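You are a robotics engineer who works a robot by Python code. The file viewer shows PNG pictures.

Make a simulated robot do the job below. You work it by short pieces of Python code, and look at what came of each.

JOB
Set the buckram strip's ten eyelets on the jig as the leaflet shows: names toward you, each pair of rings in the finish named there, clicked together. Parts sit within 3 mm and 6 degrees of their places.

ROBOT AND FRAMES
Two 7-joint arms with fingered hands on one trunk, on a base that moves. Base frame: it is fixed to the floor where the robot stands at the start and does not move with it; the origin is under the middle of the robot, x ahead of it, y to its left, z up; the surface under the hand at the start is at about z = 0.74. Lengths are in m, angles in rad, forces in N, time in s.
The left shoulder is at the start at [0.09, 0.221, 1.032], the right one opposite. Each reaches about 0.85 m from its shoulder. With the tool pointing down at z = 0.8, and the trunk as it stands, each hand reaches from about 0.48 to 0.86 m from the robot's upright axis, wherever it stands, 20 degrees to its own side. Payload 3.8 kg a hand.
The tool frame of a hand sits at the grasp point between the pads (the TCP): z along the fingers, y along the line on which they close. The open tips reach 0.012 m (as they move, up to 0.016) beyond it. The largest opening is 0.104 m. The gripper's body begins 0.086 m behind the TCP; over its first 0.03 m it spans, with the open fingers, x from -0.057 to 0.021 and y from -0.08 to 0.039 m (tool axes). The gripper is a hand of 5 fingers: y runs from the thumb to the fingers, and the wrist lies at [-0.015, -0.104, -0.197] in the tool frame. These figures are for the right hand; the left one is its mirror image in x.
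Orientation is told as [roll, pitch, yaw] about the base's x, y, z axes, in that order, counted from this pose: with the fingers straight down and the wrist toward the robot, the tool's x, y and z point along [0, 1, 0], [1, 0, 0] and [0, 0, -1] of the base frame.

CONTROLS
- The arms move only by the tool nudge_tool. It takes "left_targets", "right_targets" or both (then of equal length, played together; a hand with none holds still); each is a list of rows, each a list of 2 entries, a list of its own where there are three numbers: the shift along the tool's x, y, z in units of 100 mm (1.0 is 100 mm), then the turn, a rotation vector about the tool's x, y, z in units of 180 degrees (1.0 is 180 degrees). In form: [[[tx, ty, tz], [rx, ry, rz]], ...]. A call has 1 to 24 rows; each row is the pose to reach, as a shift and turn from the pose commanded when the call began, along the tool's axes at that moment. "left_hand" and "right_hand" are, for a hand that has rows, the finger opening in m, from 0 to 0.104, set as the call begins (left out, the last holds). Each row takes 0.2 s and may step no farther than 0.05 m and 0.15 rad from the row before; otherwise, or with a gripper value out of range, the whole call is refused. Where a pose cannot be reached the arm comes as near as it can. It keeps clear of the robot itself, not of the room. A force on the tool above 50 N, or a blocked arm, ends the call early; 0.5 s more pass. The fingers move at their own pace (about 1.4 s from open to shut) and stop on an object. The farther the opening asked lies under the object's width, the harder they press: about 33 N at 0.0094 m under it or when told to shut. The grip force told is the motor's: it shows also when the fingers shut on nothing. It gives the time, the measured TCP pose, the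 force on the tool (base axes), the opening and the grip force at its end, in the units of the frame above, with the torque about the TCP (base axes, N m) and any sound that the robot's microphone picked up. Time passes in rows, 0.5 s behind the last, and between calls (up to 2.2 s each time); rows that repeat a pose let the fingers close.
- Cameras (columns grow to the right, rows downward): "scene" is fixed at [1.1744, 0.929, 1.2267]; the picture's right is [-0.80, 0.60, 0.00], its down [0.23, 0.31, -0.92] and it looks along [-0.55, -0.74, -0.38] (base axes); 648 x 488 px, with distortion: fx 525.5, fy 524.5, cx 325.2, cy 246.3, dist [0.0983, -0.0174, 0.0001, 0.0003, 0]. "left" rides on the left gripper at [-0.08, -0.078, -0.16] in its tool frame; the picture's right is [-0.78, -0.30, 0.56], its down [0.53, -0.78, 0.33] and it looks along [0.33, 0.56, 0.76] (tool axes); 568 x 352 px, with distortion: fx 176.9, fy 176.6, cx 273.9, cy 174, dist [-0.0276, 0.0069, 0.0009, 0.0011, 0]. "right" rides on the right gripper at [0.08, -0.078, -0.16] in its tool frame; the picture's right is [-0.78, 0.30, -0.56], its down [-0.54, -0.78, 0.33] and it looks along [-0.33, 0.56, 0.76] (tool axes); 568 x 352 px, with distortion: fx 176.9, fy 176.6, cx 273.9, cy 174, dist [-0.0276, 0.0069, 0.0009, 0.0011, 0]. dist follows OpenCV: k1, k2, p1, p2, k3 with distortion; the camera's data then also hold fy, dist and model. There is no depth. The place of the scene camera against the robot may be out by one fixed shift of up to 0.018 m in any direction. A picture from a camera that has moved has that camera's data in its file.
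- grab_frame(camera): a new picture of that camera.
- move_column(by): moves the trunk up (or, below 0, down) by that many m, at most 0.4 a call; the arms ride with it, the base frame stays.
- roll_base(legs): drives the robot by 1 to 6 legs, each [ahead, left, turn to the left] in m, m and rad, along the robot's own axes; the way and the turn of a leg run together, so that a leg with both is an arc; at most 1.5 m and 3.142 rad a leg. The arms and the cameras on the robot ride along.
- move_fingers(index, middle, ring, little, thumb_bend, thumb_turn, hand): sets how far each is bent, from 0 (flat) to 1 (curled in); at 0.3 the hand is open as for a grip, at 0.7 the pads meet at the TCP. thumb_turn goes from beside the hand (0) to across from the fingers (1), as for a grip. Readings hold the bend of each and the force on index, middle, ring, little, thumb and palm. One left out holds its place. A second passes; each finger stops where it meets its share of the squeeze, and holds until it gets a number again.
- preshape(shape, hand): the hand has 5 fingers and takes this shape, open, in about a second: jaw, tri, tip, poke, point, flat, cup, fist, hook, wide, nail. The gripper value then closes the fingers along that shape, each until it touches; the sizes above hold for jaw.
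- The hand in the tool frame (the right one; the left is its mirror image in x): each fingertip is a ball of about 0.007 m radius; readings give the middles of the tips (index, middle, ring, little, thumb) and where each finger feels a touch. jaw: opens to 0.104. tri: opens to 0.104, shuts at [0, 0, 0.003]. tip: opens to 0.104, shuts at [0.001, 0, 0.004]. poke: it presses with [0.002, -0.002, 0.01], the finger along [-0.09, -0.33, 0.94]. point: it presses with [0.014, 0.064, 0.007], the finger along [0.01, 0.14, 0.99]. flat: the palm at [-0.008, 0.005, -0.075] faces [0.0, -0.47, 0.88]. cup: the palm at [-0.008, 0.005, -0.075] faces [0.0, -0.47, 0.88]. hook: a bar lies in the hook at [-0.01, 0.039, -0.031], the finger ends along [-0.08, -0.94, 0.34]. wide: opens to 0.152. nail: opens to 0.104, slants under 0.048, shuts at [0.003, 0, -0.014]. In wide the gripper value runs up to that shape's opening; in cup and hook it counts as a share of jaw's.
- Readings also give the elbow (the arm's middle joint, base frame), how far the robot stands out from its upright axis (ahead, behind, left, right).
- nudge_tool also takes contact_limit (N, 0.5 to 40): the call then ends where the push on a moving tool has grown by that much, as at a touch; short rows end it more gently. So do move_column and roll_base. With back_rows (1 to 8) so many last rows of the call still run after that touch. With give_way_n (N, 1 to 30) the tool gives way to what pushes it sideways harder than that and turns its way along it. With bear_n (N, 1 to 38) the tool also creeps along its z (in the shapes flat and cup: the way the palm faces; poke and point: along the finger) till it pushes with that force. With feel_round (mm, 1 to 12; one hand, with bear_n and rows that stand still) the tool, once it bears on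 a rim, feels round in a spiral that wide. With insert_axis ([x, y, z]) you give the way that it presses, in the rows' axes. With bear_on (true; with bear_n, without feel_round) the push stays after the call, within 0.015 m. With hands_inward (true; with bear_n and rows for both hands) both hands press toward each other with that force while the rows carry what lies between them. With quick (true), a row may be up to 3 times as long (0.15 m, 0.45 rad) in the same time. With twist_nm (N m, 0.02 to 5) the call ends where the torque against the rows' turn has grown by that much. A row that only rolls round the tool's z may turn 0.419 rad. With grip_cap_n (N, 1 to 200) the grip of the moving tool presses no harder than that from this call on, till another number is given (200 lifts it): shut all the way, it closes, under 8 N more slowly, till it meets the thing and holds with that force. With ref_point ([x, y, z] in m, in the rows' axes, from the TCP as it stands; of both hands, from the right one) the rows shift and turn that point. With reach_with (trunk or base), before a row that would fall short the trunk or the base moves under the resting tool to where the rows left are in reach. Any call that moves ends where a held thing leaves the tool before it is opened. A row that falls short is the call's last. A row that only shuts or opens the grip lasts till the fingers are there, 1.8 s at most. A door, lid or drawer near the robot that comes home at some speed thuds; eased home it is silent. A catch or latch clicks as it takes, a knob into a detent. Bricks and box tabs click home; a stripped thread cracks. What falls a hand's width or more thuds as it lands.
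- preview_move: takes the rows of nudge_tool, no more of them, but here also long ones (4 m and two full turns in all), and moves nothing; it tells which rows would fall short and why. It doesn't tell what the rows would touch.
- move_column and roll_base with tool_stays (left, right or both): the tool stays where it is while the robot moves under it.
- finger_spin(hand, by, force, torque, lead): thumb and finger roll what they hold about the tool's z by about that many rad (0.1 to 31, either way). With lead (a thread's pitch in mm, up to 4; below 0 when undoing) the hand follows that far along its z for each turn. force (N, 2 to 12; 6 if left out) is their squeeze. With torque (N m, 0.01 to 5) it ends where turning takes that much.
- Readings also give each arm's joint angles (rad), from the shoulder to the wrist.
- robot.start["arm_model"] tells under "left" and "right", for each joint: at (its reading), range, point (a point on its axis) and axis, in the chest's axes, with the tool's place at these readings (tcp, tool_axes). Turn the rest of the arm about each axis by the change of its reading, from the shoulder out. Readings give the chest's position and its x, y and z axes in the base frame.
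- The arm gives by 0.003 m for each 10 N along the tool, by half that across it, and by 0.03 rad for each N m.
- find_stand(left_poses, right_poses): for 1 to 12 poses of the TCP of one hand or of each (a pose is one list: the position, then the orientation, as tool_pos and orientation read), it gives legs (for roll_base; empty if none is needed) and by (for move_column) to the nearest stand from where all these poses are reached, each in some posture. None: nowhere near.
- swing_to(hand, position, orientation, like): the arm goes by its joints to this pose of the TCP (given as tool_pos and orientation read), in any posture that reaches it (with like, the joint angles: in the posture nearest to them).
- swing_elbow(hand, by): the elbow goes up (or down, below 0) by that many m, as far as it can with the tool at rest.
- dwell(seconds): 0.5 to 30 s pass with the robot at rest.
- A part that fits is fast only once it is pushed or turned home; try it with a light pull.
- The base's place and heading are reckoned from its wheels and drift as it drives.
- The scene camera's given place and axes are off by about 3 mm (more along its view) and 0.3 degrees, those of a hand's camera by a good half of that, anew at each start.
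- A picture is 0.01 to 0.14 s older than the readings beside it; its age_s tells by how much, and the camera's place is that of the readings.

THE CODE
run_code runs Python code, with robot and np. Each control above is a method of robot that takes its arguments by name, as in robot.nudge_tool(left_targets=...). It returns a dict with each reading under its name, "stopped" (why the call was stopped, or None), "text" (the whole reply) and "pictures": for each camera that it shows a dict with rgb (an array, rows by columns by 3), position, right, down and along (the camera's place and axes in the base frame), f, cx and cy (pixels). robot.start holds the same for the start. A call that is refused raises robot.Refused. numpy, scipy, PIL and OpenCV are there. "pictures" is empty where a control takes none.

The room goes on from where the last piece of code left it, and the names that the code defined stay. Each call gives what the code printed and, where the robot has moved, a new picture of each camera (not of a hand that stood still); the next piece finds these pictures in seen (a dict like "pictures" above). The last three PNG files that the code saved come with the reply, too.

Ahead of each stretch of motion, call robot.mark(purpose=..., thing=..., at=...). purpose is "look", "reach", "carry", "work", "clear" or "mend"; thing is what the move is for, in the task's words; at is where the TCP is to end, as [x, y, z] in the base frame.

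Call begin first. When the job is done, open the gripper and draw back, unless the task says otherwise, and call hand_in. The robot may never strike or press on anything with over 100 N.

Request:
begin()

```text
The code runs in /workdir/runs/start0.
time: 0.0
left_tool_pos: [0.4694, 0.3844, 1.0133]
left_orientation: [0.001, -0.001, -0.001]
left_ft_force: [-0.2, -0.1, 0.9]
left_torque: [-0.01, -0.01, -0.01]
left_finger_gap: 0.1036
left_finger_force: 0.0
left_shape: jaw
left_bend: [0.3, 0.3, 0.3, 0.3, 0.3, 0.97]
left_finger forces: [0.0, 0.1, 0.0, 0.0, 0.1, 0.0]
left_fingertips: [[-0.0059, 0.0583, 0.0028], [0.0107, 0.0599, 0.0033], [0.028, 0.0601, 0.0006], [0.043, 0.057, -0.019], [0.0003, -0.0587, 0.0022]]
left_joint angles: [0.864, 1.208, 0.192, 2.053, 1.295, -1.838, 0.396]
left_elbow: [0.1678, 0.4947, 0.964]
right_tool_pos: [0.5216, -0.0006, 1.0595]
right_orientation: [0.001, -0.001, 0.0]
right_ft_force: [0.2, 0.1, -0.1]
right_torque: [0.01, -0.01, -0.02]
right_finger_gap: 0.1035
right_finger_force: 0.0
right_shape: jaw
right_bend: [0.3, 0.3, 0.3, 0.3, 0.3, 0.97]
right_finger forces: [0.0, 0.0, 0.0, 0.1, 0.1, 0.0]
right_fingertips: [[0.0057, 0.0583, 0.0037], [-0.0108, 0.0592, 0.0041], [-0.0282, 0.0583, -0.0005], [-0.043, 0.0576, -0.0189], [0.0001, -0.0591, 0.0018]]
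right_joint angles: [1.998, 0.333, -1.052, 1.733, -2.018, 1.946, -1.953]
right_elbow: [0.3698, -0.294, 1.0869]
trunk travel left (down, up): [-0.125, 0.331]
robot x, y, heading: [-0.0018, 0.0015, 0.001]
stands out: [0.598, 0.316, 0.57, 0.363]
chest position: [0.0512, 0.0006, 1.0429]
chest axes: [[0.9593, 0.0, -0.2825], [0.0, 1.0, -0.0001], [0.2825, 0.0001, 0.9593]]
at 0 s; pictures: scene, right, left
```

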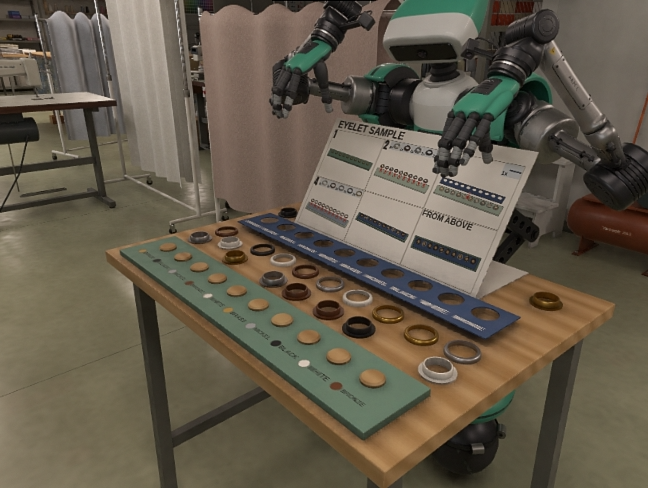

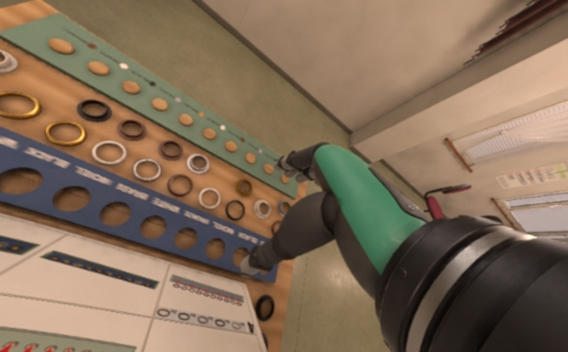

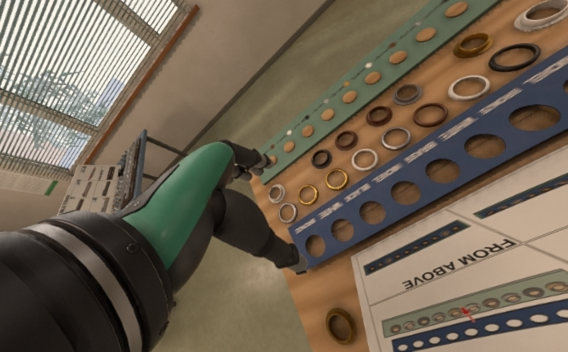

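```python
import cv2, os
from PIL import Image
print(os.getcwd())
print(robot.start.keys())
for k,v in robot.start['pictures'].items():
    print(k,{a:(b if a!='rgb' else b.shape) for a,b in v.items()})
print(robot.start['arm_model'])
P0=robot.start['pictures']
def crop(im,box,s,name):
    x0,y0,x1,y1=box
    c=cv2.resize(im[y0:y1,x0:x1],None,fx=s,fy=s,interpolation=cv2.INTER_CUBIC)
    Image.fromarray(c).save(name)
crop(P0['scene']['rgb'],(290,110,550,310),5,'a.png')
crop(P0['scene']['rgb'],(100,190,380,380),5,'b.png')
crop(P0['scene']['rgb'],(280,250,620,460),4,'c.png')
```

```text
/workdir/runs/start0
dict_keys(['stopped', 'text', 'time', 'left_tool_pos', 'left_orientation', 'left_ft_force', 'left_torque', 'left_finger_gap', 'left_finger_force', 'left_shape', 'left_bend', 'left_finger forces', 'left_fingertips', 'left_joint angles', 'left_elbow', 'right_tool_pos', 'right_orientation', 'right_ft_force', 'right_torque', 'right_finger_gap', 'right_finger_force', 'right_shape', 'right_bend', 'right_finger forces', 'right_fingertips', 'right_joint angles', 'right_elbow', 'trunk travel left (down, up)', 'robot x, y, heading', 'stands out', 'chest position', 'chest axes', 'pictures', 'arm_model'])
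scene {'position': array([1.1744, 0.929 , 1.2267]), 'right': array([-0.801 ,  0.5987,  0.    ]), 'down': array([ 0.2292,  0.3066, -0.9239]), 'along': array([-0.5531, -0.74  , -0.3828]), 'f': 525.5, 'cx': 325.2, 'cy': 246.3, 'fy': 524.5, 'dist': array([ 0.0983, -0.0174,  0.0001,  0.0003,  0.    ]), 'model': 'radial', 'age_s': 0.065, 'rgb': (488, 648, 3)}
right {'position': array([0.4457, 0.0802, 1.2199]), 'right': array([ 0.2965, -0.776 ,  0.5568]), 'down': array([-0.7771, -0.5349, -0.3316]), 'along': array([ 0.5552, -0.3343, -0.7616]), 'f': 176.9, 'cx': 273.9, 'cy': 174.0, 'fy': 176.6, 'dist': array([-0.0276,  0.0069,  0.0009,  0.0011,  0.    ]), 'model': 'radial', 'age_s': 0.049, 'rgb': (352, 568, 3)}
left {'position': array([0.3923, 0.3044, 1.1749]), 'right': array([-0.2975, -0.7763, -0.5556]), 'down': array([-0.7772,  0.5349, -0.3312]), 'along': array([ 0.5544,  0.3334, -0.7626]), 'f': 176.9, 'cx': 273.9, 'cy': 174.0, 'fy': 176.6, 'dist': array([-0.0276,  0.0069,  0.0009,  0.0011,  0.    ]), 'model': 'radial', 'age_s': 0.029, 'rgb': (352, 568, 3)}
{'left': {'at': [0.86446, 1.20724, 0.19234, 2.05233, 1.29521, -1.83766, 0.39671], 'range': [[-1.15192, 2.96706], [-0.40143, 2.56563], [-2.56563, 2.56563], [0.03491, 2.51327], [-2.86234, 2.86234], [-2.00713, 2.00713], [-3.00197, 3.00197]], 'point': [[0.0396, 0.152, 0.0002], [0.0396, 0.221, 0.0002], [0.0633, 0.3029, -0.02], [0.1334, 0.4959, -0.0416], [0.1808, 0.4823, 0.0556], [0.2519, 0.3991, 0.25], [0.296, 0.3991, 0.2172]], 'axis': [[0.0, -1.0, -0.0001], [0.6488, -0.0001, 0.761], [-0.2705, -0.9347, 0.2306], [0.8222, -0.3489, -0.4498], [-0.3186, 0.3727, -0.8715], [-0.2303, -0.9223, -0.3103], [-0.8029, 0.0, 0.596]], 'slides': [False, False, False, False, False, False, False], 'tcp': [0.4078, 0.3842, 0.0903], 'tool_axes': [[0.0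, 1.0, 0.0], [0.9593, 0.0, 0.2826], [0.2826, 0.0, -0.9593]]}, 'right': {'at': [1.9977, 0.33336, -1.05278, 1.73381, -2.01812, 1.94569, -1.95372], 'range': [[-1.15192, 2.96706], [-0.40143, 2.56563], [-2.56563, 2.56563], [0.03491, 2.51327], [-2.86234, 2.86234], [-2.00713, 2.00713], [-3.00197, 3.00197]], 'point': [[0.0396, -0.1522, 0.0002], [0.0396, -0.2212, 0.0002], [0.115, -0.2499, 0.0345], [0.2923, -0.2925, 0.1313], [0.3086, -0.2075, 0.1977], [0.2892, -0.015, 0.3086], [0.3334, -0.015, 0.2758]], 'axis': [[0.0, -1.0, -0.0001], [0.4144, 0.0001, -0.9101], [0.86, -0.3272, 0.3915], [-0.5075, -0.468, 0.7235], [-0.0868, 0.8631, 0.4975], [-0.5534, 0.3735, -0.7445], [0.8026, 0.0003, -0.5965]], 'slides': [False, False, False, False, False, False, False], 'tcp': [0.4451, 0.0, 0.1489], 'tool_axes': [[-0.0003, 1.0, 0.0001], [0.9594, 0.0002, 0.282], [0.282, 0.0002, -0.9594]]}}
at 0 s; pictures: a.png, b.png, c.png
```

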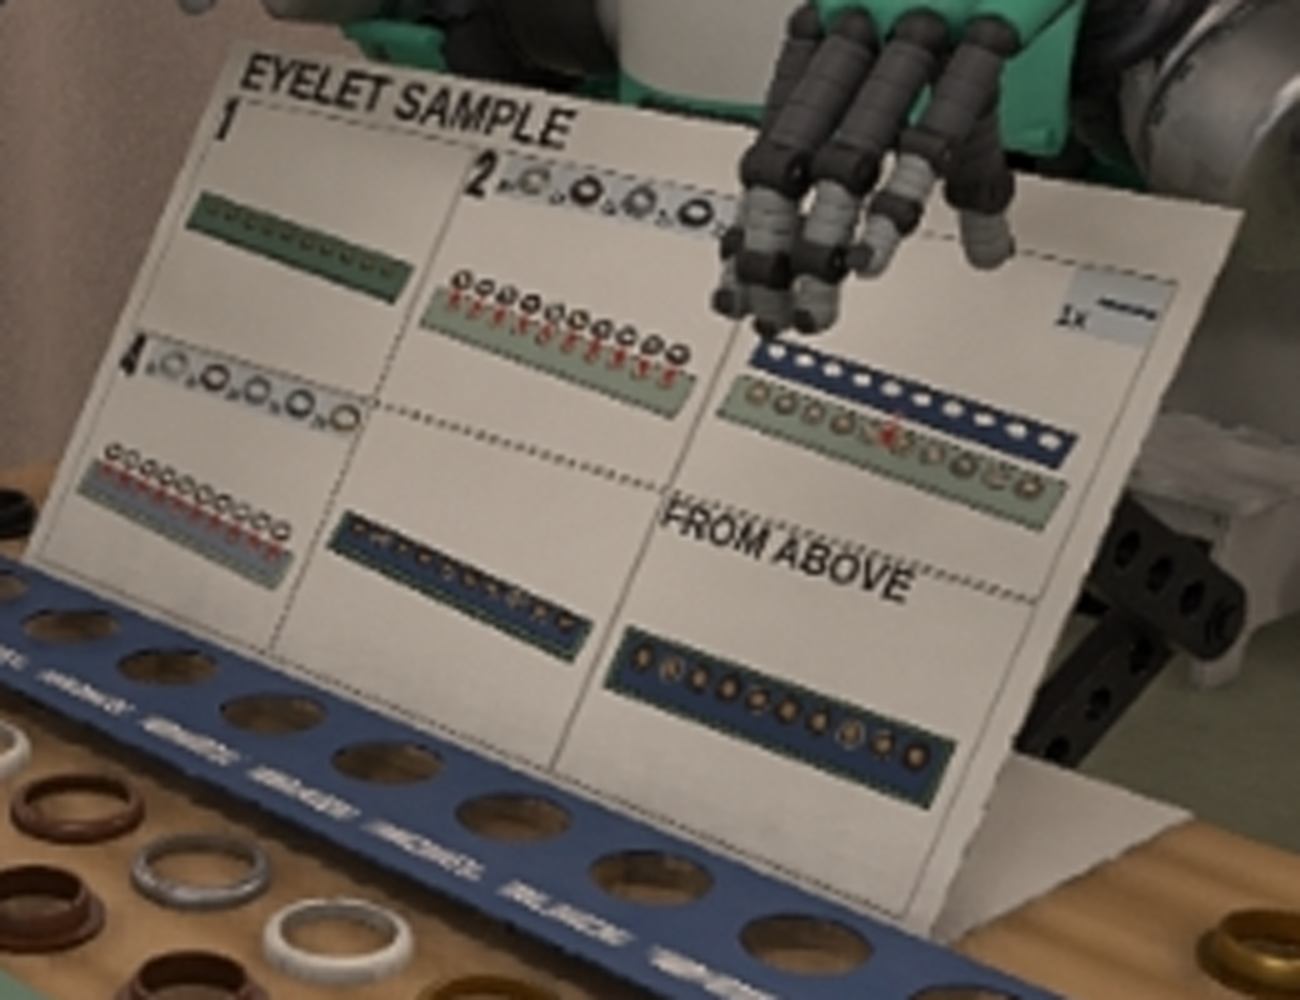

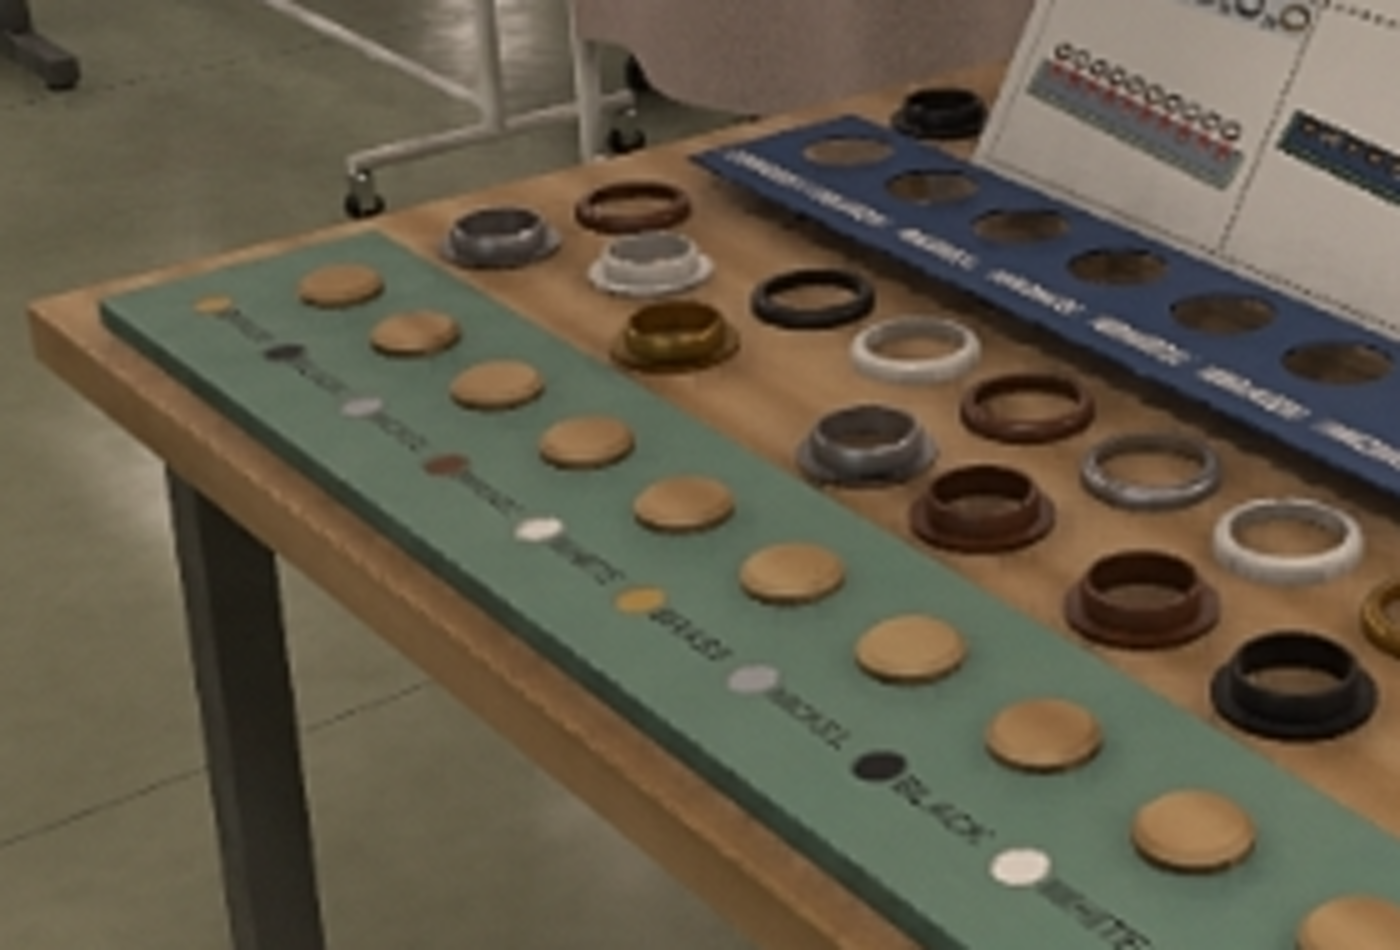

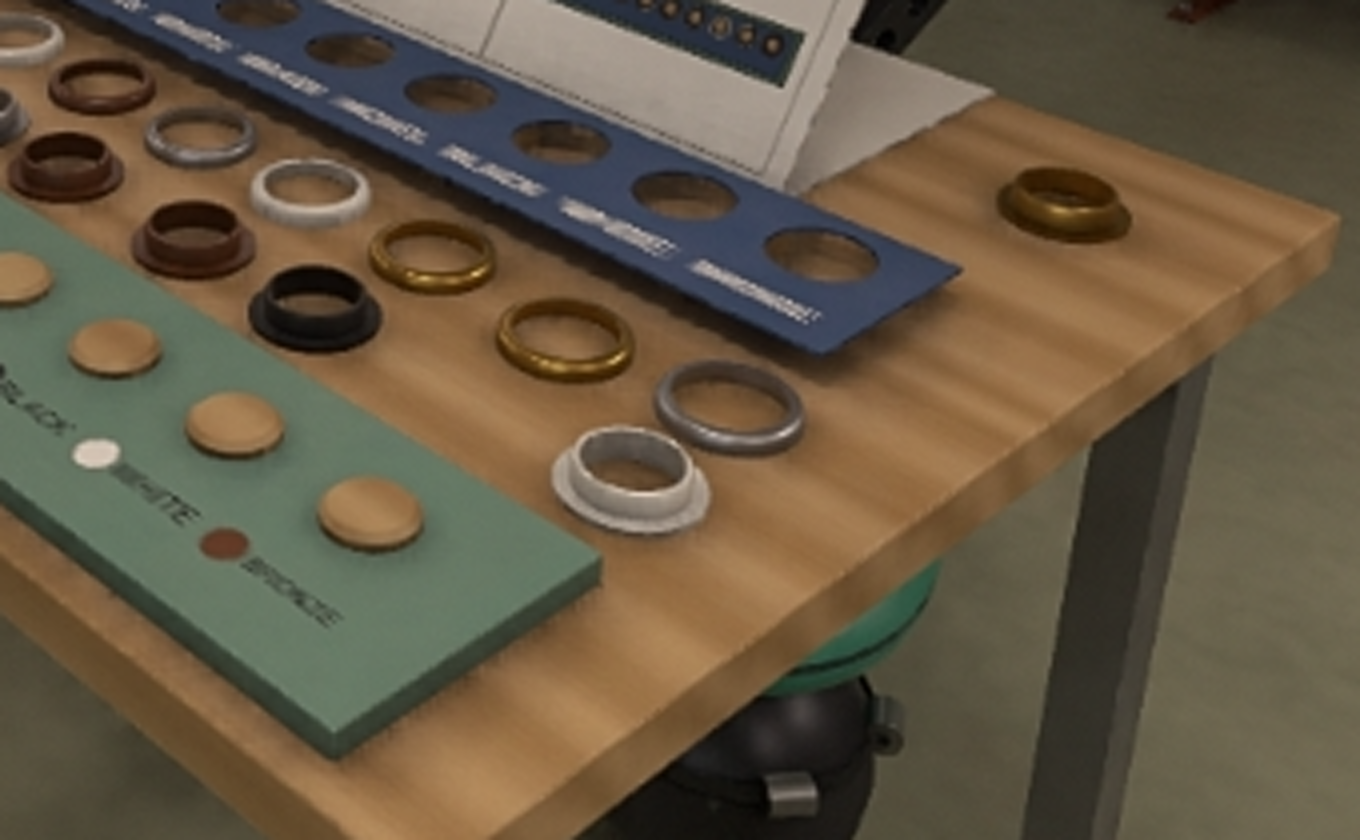

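```python
def grab(cam,n=1):
    acc=None
    for i in range(n):
        r=robot.grab_frame(camera=cam)
        p=r['pictures'][cam]
        acc=p['rgb'].astype(np.float32) if acc is None else acc+p['rgb']
    p=dict(p); p['rgb']=np.clip(acc/n+0.5,0,255).astype(np.uint8); p['f32']=acc/n
    return p
def Kd(p):
    return np.array([[p['f'],0,p['cx']],[0,p['fy'],p['cy']],[0,0,1.]]),np.array(p['dist'],float)
def Rc(p):
    R=np.array([p['right'],p['down'],p['along']],float)
    u,s,vt=np.linalg.svd(R); return u@vt
def proj(p,X):
    X=np.asarray(X,float); sh=X.shape
    Xc=(X.reshape(-1,3)-p['position'])@Rc(p).T
    x=Xc[:,0]/Xc[:,2]; y=Xc[:,1]/Xc[:,2]
    k1,k2,p1,p2,k3=p['dist']; r2=x*x+y*y
    rad=1+k1*r2+k2*r2*r2+k3*r2**3
    xd=x*rad+2*p1*x*y+p2*(r2+2*x*x); yd=y*rad+p1*(r2+2*y*y)+2*p2*x*y
    uv=np.stack([p['f']*xd+p['cx'],p['fy']*yd+p['cy']],1)
    uv[(Xc[:,2]<=0.01)|(r2>5)]=-1e4
    return uv.reshape(sh[:-1]+(2,))
def ray(p,uv):
    K,d=Kd(p)
    uv=np.asarray(uv,float).reshape(-1,1,2)
    n=cv2.undistortPointsIter(uv,K,d,None,None,(3,50,1e-9)).reshape(-1,2)
    v=np.c_[n,np.ones(len(n))]@Rc(p)
    return v/np.linalg.norm(v,axis=1,keepdims=True)
def onz(p,uv,z):
    v=ray(p,uv); t=(z-p['position'][2])/v[:,2]
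    return p['position']+v*t[:,None]
def ortho(p,z,xr,yr,res=0.001,name=None,grid=0.05,gain=1.0):
    # picture: up = +x, left = +y
    xs=np.arange(xr[1],xr[0],-res); ys=np.arange(yr[1],yr[0],-res)
    X=np.stack(np.broadcast_arrays(xs[:,None],ys[None,:],z),-1)
    uv=proj(p,X).astype(np.float32)
    im=cv2.remap(p['rgb'],uv[...,0],uv[...,1],cv2.INTER_CUBIC)
    im=np.clip(im.astype(np.float32)*gain,0,255).astype(np.uint8)
    if grid:
        for x in np.arange(np.ceil(xr[0]/grid)*grid,xr[1],grid):
            r=int(round((xr[1]-x)/res)); cv2.line(im,(0,r),(12,r),(255,255,0),1); cv2.putText(im,'%.2f'%x,(14,r+4),0,0.4,(255,255,0),1)
        for y in np.arange(np.ceil(yr[0]/grid)*grid,yr[1],grid):
            c=int(round((yr[1]-y)/res)); cv2.line(im,(c,0),(c,12),(255,255,0),1); cv2.putText(im,'%.2f'%y,(c-15,24),0,0.4,(255,255,0),1)
    if name: Image.fromarray(im).save(name)
    return im
S0=grab('scene',12); L0=grab('left',12); R0=grab('right',12)
ortho(S0,0.74,(0.3,1.0),(-0.45,0.65),0.0008,'a.png')
ortho(L0,0.74,(0.3,1.0),(-0.45,0.65),0.0008,'b.png')
ortho(R0,0.74,(0.3,1.0),(-0.45,0.65),0.0008,'c.png')
print(robot.grab_frame(camera='scene')['text'])
```

```text
taken
at 0 s; pictures: a.png, b.png, c.png
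```

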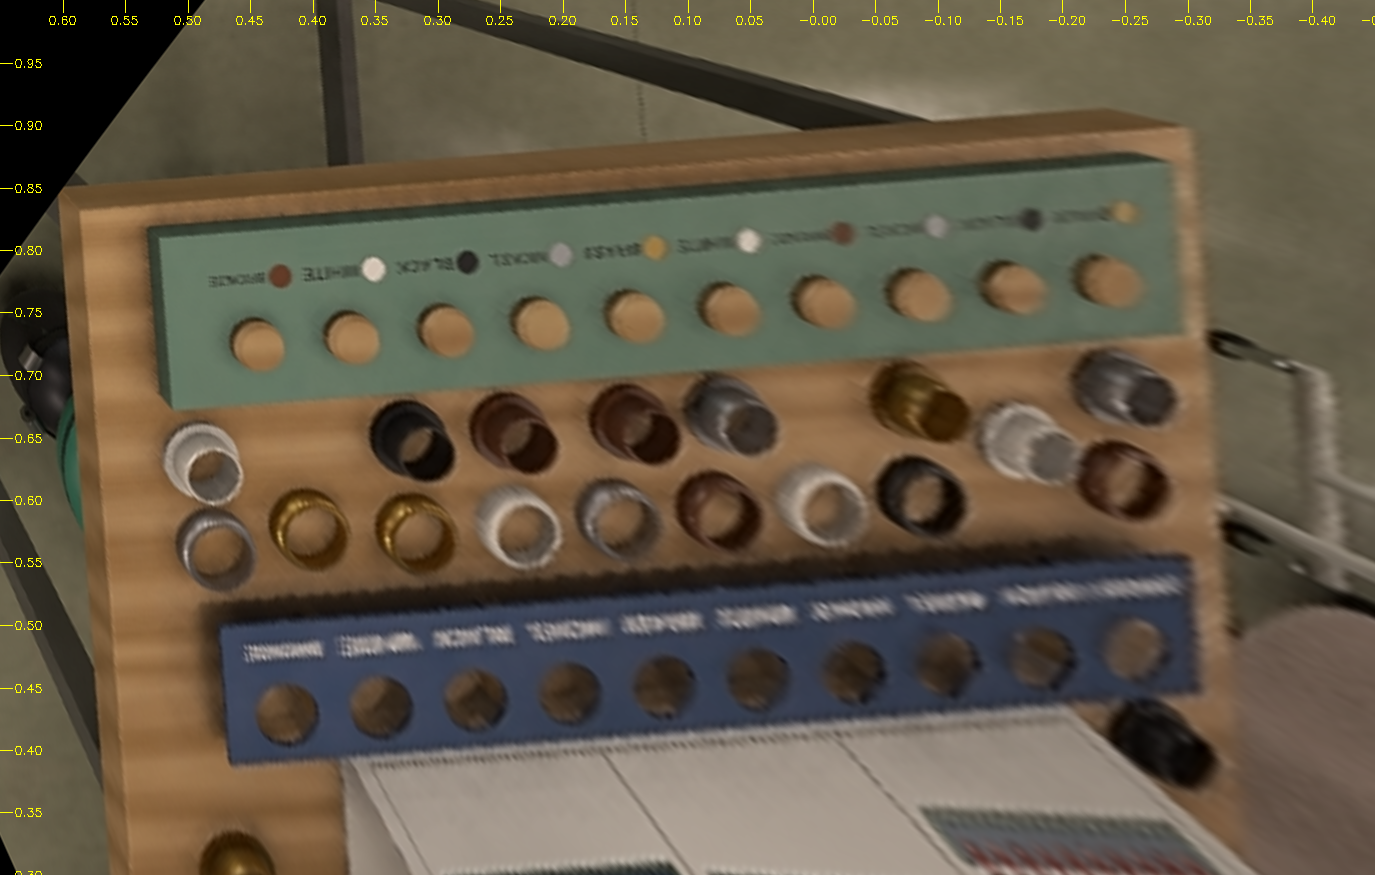

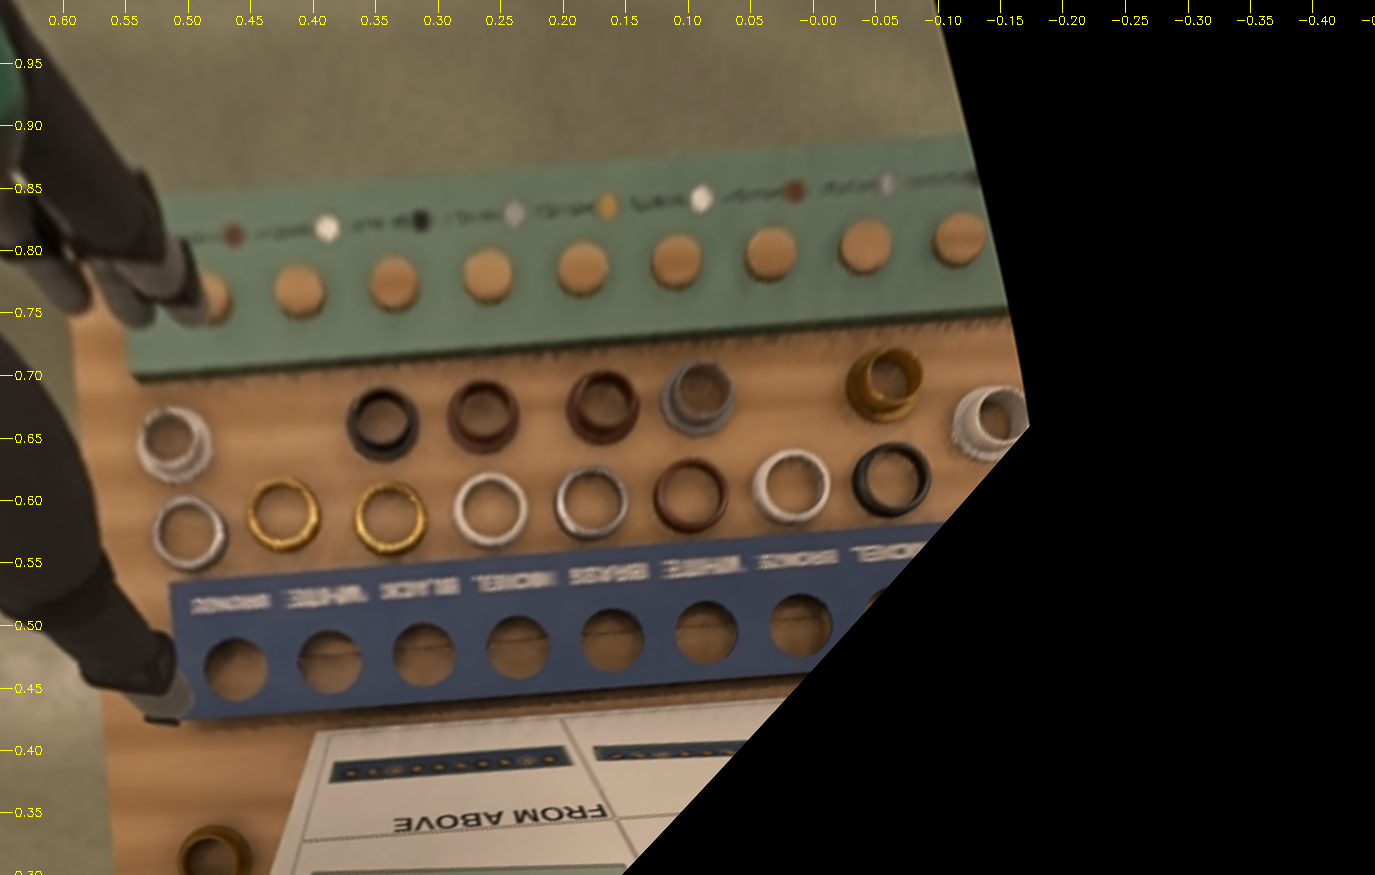

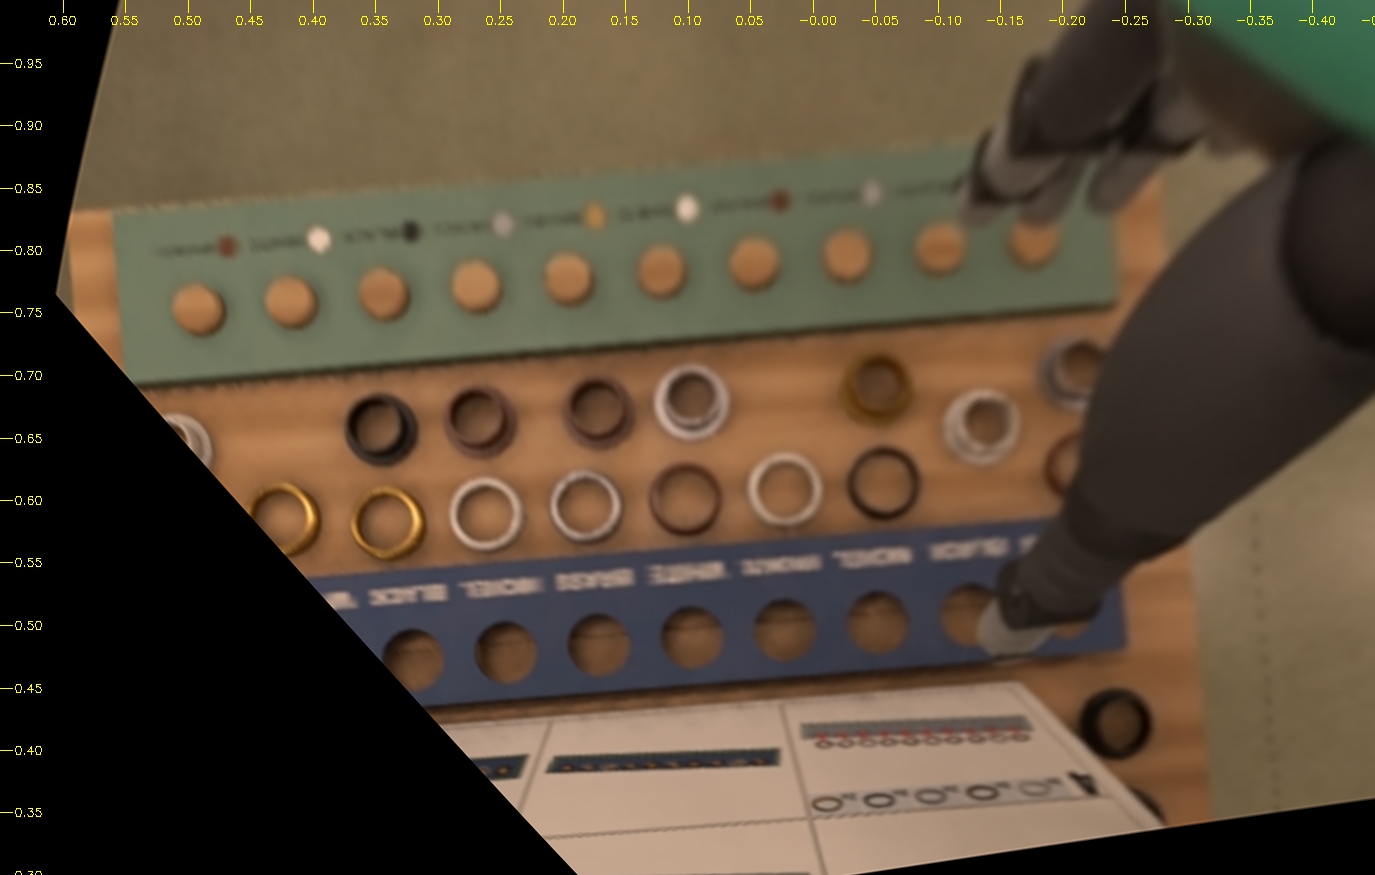

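```python
crop(L0['rgb'],(0,0,568,352),2.6,'a.png')
crop(R0['rgb'],(0,0,568,352),2.6,'b.png')
crop(S0['rgb'],(0,0,648,488),2.3,'c.png')
```

```text
at 0 s; pictures: a.png, b.png, c.png
```

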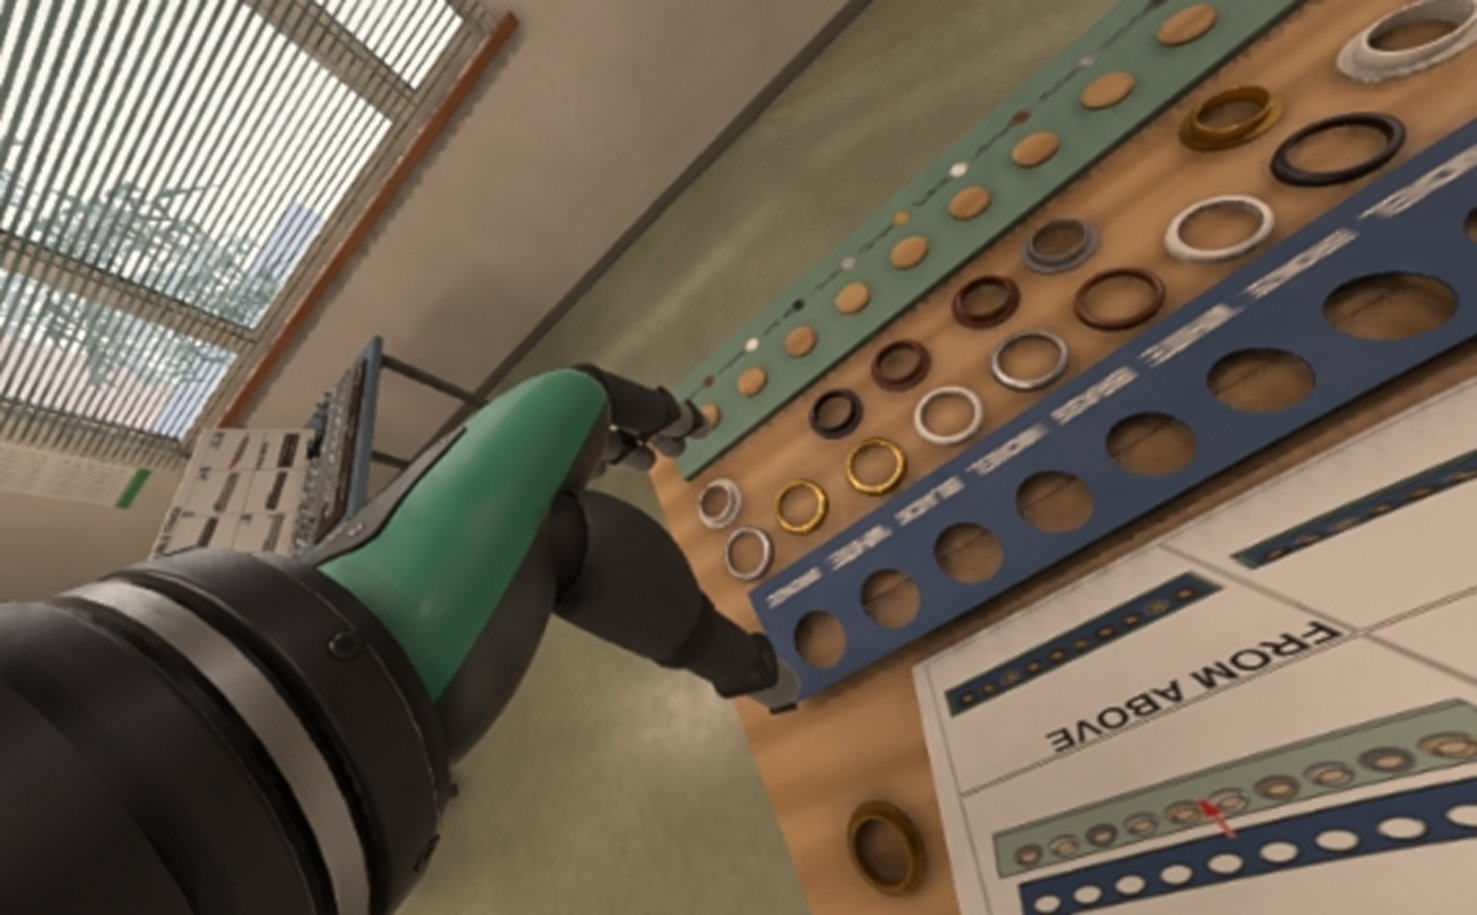

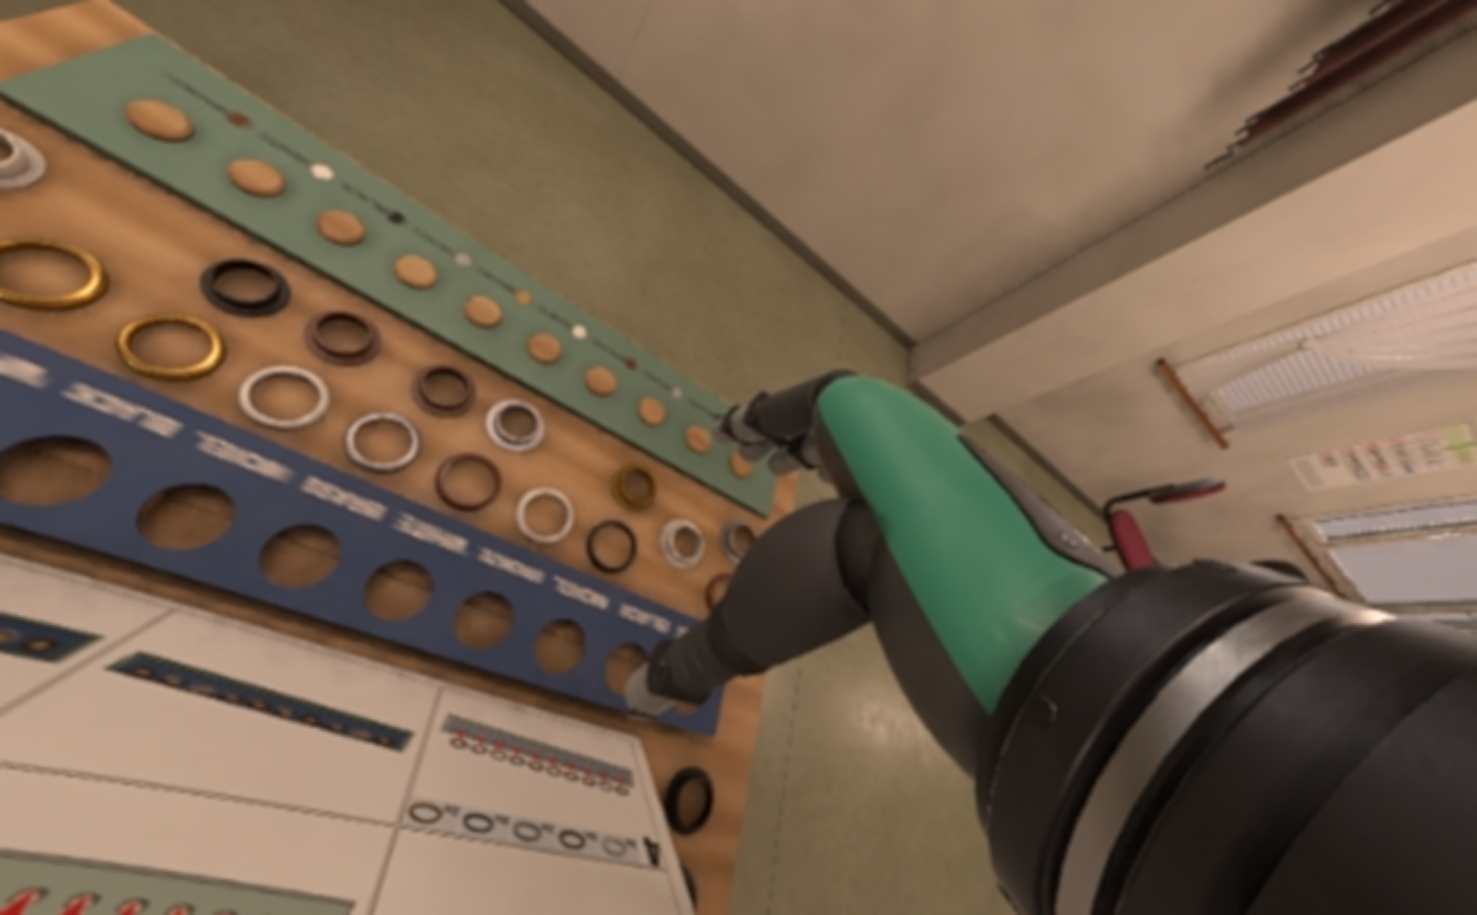

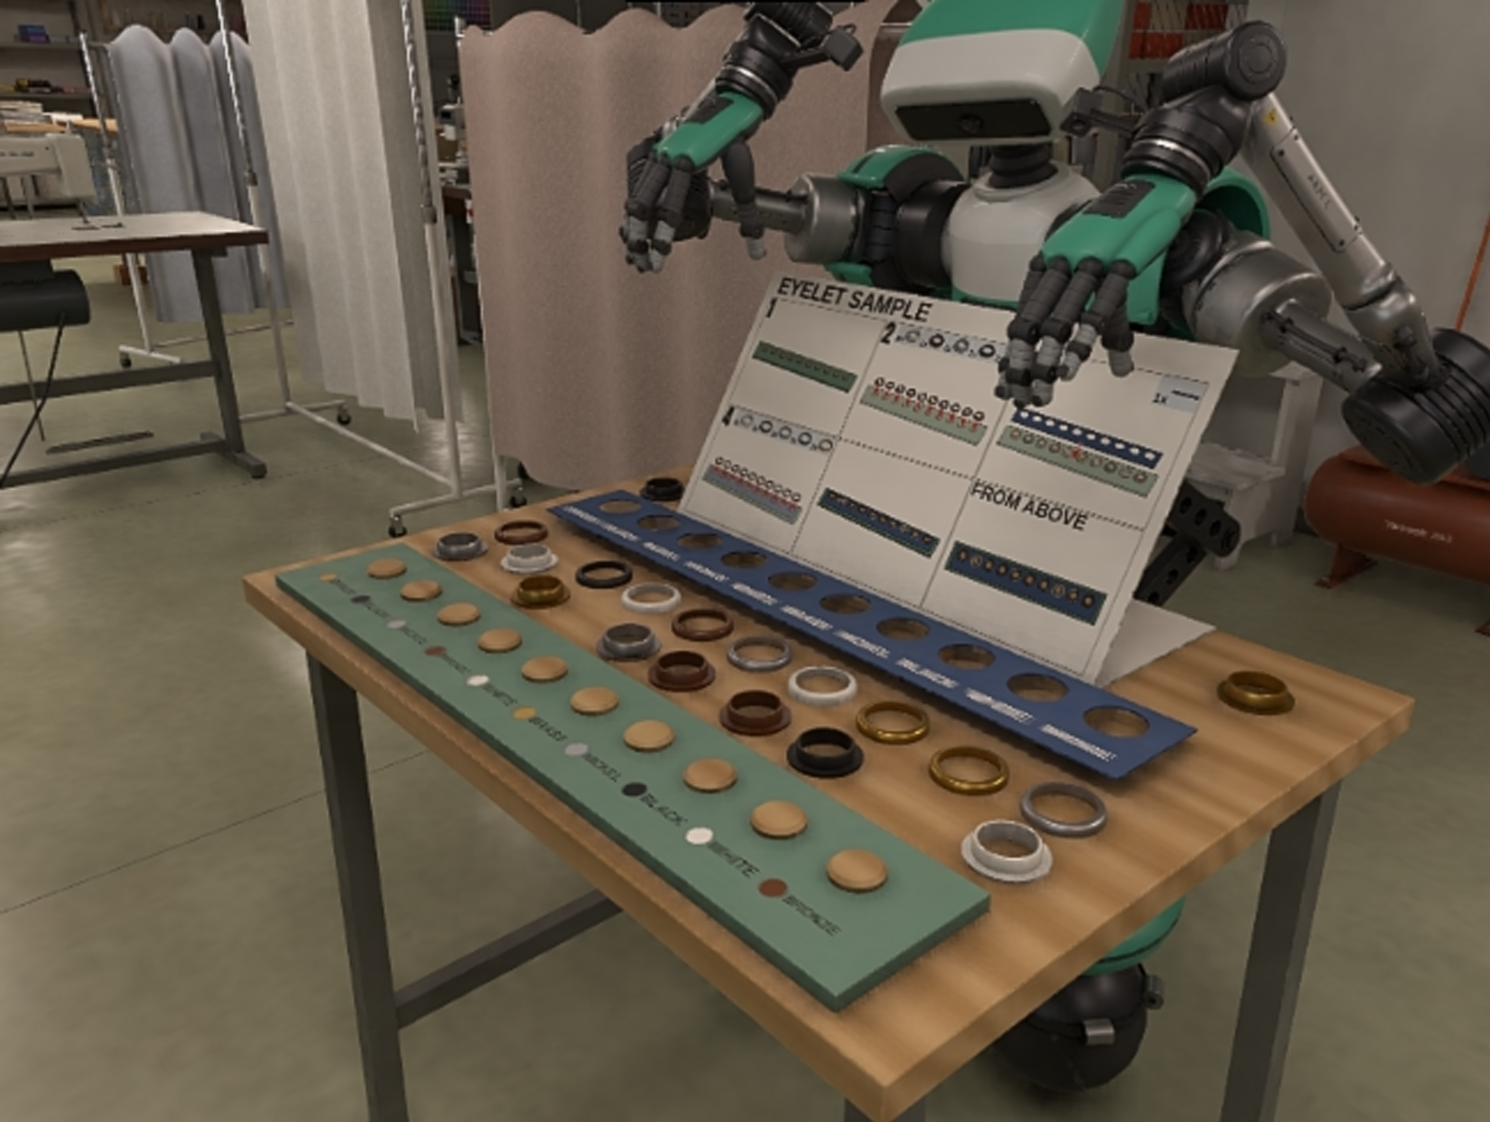

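```python
def tri(obs):
    A=np.zeros((3,3)); b=np.zeros(3)
    for p,uv in obs:
        v=ray(p,[uv])[0]; M=np.eye(3)-np.outer(v,v); A+=M; b+=M@p['position']
    X=np.linalg.solve(A,b)
    return X,[np.round(proj(p,X)-np.array(uv),2) for p,uv in obs]
def px(x,y,s,ox=0,oy=0): return ((x+0.5)/s-0.5+ox,(y+0.5)/s-0.5+oy)
np.set_printoptions(precision=4,suppress=True,linewidth=160)
# swatches on the jig: white(2nd), black(3rd), brass(5th), white(6th)
for s,l,r in [((699,835),(752,345),(322,171)),((634,789),(798,304),(396,216)),((524,714),(901,218),(524,297)),((478,681),(958,170),(579,331))]:
    print(tri([(S0,px(*s,2.3)),(L0,px(*l,2.6)),(R0,px(*r,2.6))]), tri([(L0,px(*l,2.6)),(R0,px(*r,2.6))]))
print('strip corner', tri([(S0,px(1114,778,2.3)),(L0,px(749,594,2.6))]))
print('strip corner', tri([(S0,px(624,490,2.3)),(R0,px(717,736,2.6))]))
print('leaf bottom L', tri([(S0,px(1094,683,2.3)),(L0,px(912,664,2.6))]))
print('leaf bottom R', tri([(S0,px(676,511,2.3)),(R0,px(640,738,2.6))]))
print('table', onz(S0,[px(244,578,2.3),px(888,1087,2.3),px(1414,700,2.3)],0.74))
print('leaf base', onz(S0,[px(1215,626,2.3)],0.74))
print('legs floor', onz(S0,[px(398,535,2.3),px(517,500,2.3),px(255,470,2.3),px(345,418,2.3)],0.0))
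print('wall L',onz(L0,[px(870,0,2.6),px(480,400,2.6)],0.0))
print('wall R',onz(R0,[px(500,0,2.6),px(910,348,2.6),px(1105,520,2.6)],0.0))
print('other table',onz(L0,[px(378,340,2.6),px(365,500,2.6)],0.74))
ims=[ortho(p,0.0,(-1.5,3.5),(-2.5,3.0),0.008,None,0.5) for p in (S0,L0,R0)]
Image.fromarray(np.hstack(ims[1:])).save('a.png'); Image.fromarray(ims[0]).save('b.png')
```

```text
(array([0.7982, 0.3816, 0.76  ]), [array([3.94, 1.46]), array([ 0.52, -0.89]), array([ 1.4, -0.5])]) (array([0.7972, 0.3843, 0.7578]), [array([0.26, 0.19]), array([ 0.05, -0.43])])
(array([0.8048, 0.3107, 0.761 ]), [array([3.29, 1.33]), array([ 0.32, -0.58]), array([ 1.51, -0.46])]) (array([0.801 , 0.3121, 0.7621]), [array([0.29, 0.22]), array([ 0.07, -0.43])])
(array([0.8168, 0.1685, 0.7592]), [array([2.79, 1.67]), array([ 0.29, -0.73]), array([ 1.24, -0.55])]) (array([0.8133, 0.1704, 0.7595]), [array([0.3 , 0.22]), array([ 0.09, -0.35])])
(array([0.8222, 0.098 , 0.7597]), [array([2.54, 1.68]), array([ 0.1 , -0.74]), array([ 1.19, -0.41])]) (array([0.8178, 0.1003, 0.761 ]), [array([0.2 , 0.14]), array([ 0.06, -0.21])])
strip corner (array([0.5275, 0.4982, 0.7636]), [array([ 3.22, -0.01]), array([ 0.9 , -1.72])])
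strip corner (array([ 0.4824, -0.2393,  0.765 ]), [array([0.54, 0.27]), array([ 0.54, -0.3 ])])
leaf bottom L (array([0.4169, 0.3904, 0.7573]), [array([0.99, 0.01]), array([ 0.35, -0.81])])
leaf bottom R (array([ 0.4579, -0.162 ,  0.7551]), [array([1.45, 0.5 ]), array([ 1.48, -0.88])])
table [[ 0.8982 -0.2952  0.74  ]
 [ 0.8304  0.5877  0.74  ]
 [ 0.2071  0.5384  0.74  ]]
leaf base [[0.2097 0.3622 0.74  ]]
legs floor [[ 0.0495 -2.2217  0.    ]
 [-0.3532 -2.2947  0.    ]
 [ 0.1869 -3.0541  0.    ]
 [-0.2651 -3.5032  0.    ]]
wall L [[ 2.733  -0.6008  0.    ]
 [ 2.5225  2.0874  0.    ]]
wall R [[ 2.5704  1.103   0.    ]
 [ 2.8071 -1.4129  0.    ]
 [ 3.031  -3.9382  0.    ]]
other table [[1.9689 1.5628 0.74  ]
 [1.2204 1.4651 0.74  ]]
at 0 s; pictures: a.png, b.png
```

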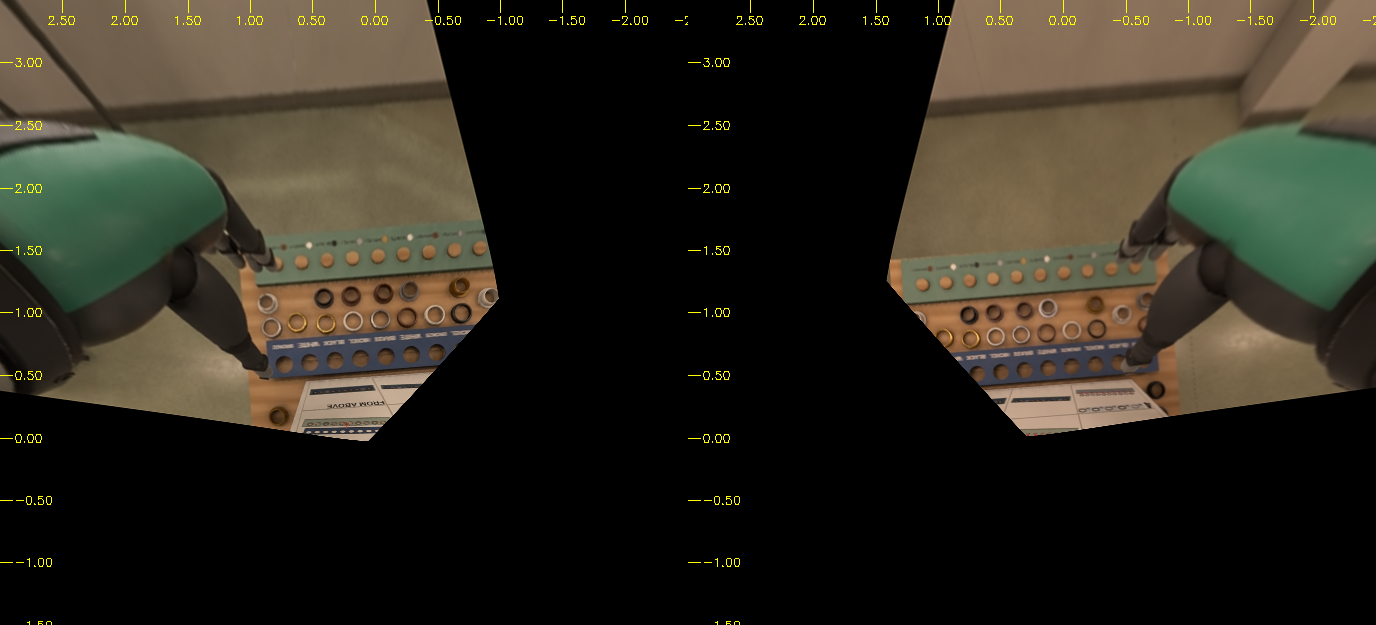

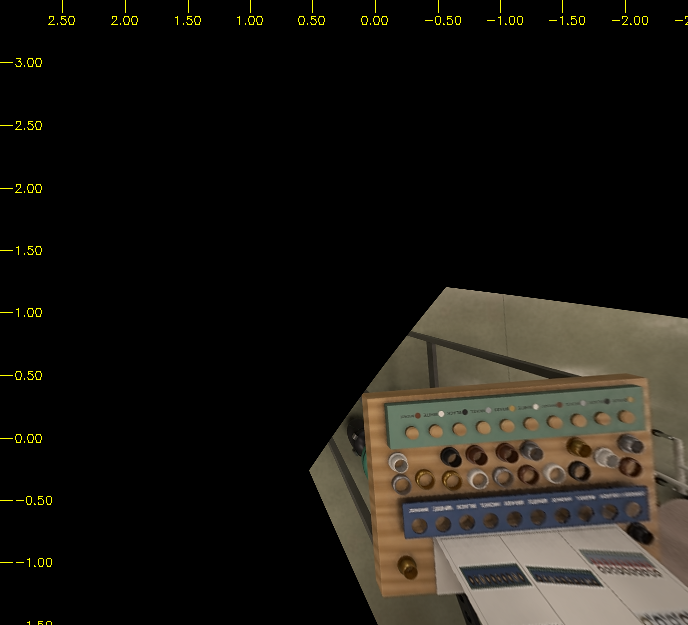

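```python
from scipy.spatial.transform import Rotation as Rot
from scipy.optimize import least_squares
R00=np.array([[0,1,0],[1,0,0],[0,0,-1.]]).T
def o2R(o): return Rot.from_euler('xyz',o).as_matrix()@R00
def R2o(R): return Rot.from_matrix(R@R00.T).as_euler('xyz')
ST=robot.start
def pose(h,st=None):
    st=st or ST
    return np.array(st[h+'_tool_pos'],float),o2R(st[h+'_orientation'])
def row(p0,R0_,p,R):
    return [list(map(float,R0_.T@(np.asarray(p)-p0)/0.1)),list(map(float,Rot.from_matrix(R0_.T@R).as_rotvec()/np.pi))]
# leaflet top corners
u=np.array([-0.0766,0.997,0]); 
for b,s in [((0.4169,0.3904,0.7573),(1238,350)),((0.4579,-0.162,0.7551),(779,273))]:
    v=ray(S0,[px(*s,2.3)])[0]; t=((np.array(b)-S0['position'])@u)/(v@u); print('top',S0['position']+t*v)
print('behind',onz(S0,[px(1330,590,2.3),px(1480,632,2.3),px(1250,575,2.3),px(1085,1090,2.3)],0.0))
crop(L0['rgb'],(40,110,170,230),8,'a.png')
p0,R0_=pose('right')
for T in [(0.42,-0.04),(0.42,-0.34),(0.47,-0.04),(0.47,-0.19),(0.8,-0.3),(0.85,-0.3),(0.87,-0.33)]:
    r=robot.preview_move(right_targets=[row(p0,R0_,(T[0],T[1],0.76),o2R([0,0,0]))])
    print(T,r['text'])
```

```text
top [0.2729 0.3793 1.0098]
top [ 0.3073 -0.1736  1.0077]
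behind [[-1.6662 -0.4585  0.    ]
 [-1.7028 -0.1333  0.    ]
 [-1.5983 -0.6289  0.    ]
 [ 0.1063  0.2195  0.    ]]
(0.42, -0.04) every row is in reach
right fingertips at the last pose, as now bent (base frame): [[0.477, -0.034, 0.758], [0.478, -0.051, 0.757], [0.478, -0.068, 0.761], [0.476, -0.083, 0.78], [0.36, -0.04, 0.759]]
(0.42, -0.34) every row is in reach
right fingertips at the last pose, as now bent (base frame): [[0.477, -0.334, 0.758], [0.478, -0.351, 0.757], [0.478, -0.368, 0.761], [0.476, -0.383, 0.78], [0.36, -0.34, 0.759]]
(0.47, -0.04) every row is in reach
right fingertips at the last pose, as now bent (base frame): [[0.527, -0.034, 0.758], [0.528, -0.051, 0.757], [0.528, -0.068, 0.761], [0.526, -0.083, 0.78], [0.41, -0.04, 0.759]]
(0.47, -0.19) every row is in reach
right fingertips at the last pose, as now bent (base frame): [[0.527, -0.184, 0.758], [0.528, -0.201, 0.757], [0.528, -0.218, 0.761], [0.526, -0.233, 0.78], [0.41, -0.19, 0.759]]
(0.8, -0.3) every row is in reach
right fingertips at the last pose, as now bent (base frame): [[0.857, -0.293, 0.757], [0.858, -0.31, 0.756], [0.858, -0.327, 0.761], [0.856, -0.342, 0.78], [0.74, -0.299, 0.759]]
(0.85, -0.3) right hand would fall short: row 1 (row 1: joint 7 at its end (1 is at the shoulder); short by 0.062 m and 0.0 rad; the last pose is in reach with the trunk moved by -0.1 m; with reach_with the robot looks for a place from which the rows are in reach)
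right fingertips at the last pose, as now bent (base frame): [[0.907, -0.293, 0.757], [0.908, -0.31, 0.756], [0.908, -0.327, 0.76], [0.906, -0.342, 0.78], [0.79, -0.299, 0.759]]
(0.87, -0.33) right hand would fall short: row 1 (row 1: joint 7 at its end (1 is at the shoulder); short by 0.095 m and 0.0 rad; no clear posture reaches the last pose from here; it does with the base 0.2 m ahead and 0.0 to the left; with reach_with the robot looks for a place from which the rows are in reach)
right fingertips at the last pose, as now bent (base frame): [[0.927, -0.323, 0.757], [0.928, -0.34, 0.756], [0.928, -0.357, 0.76], [0.926, -0.372, 0.779], [0.81, -0.329, 0.759]]
at 0 s; pictures: scene, a.png
```

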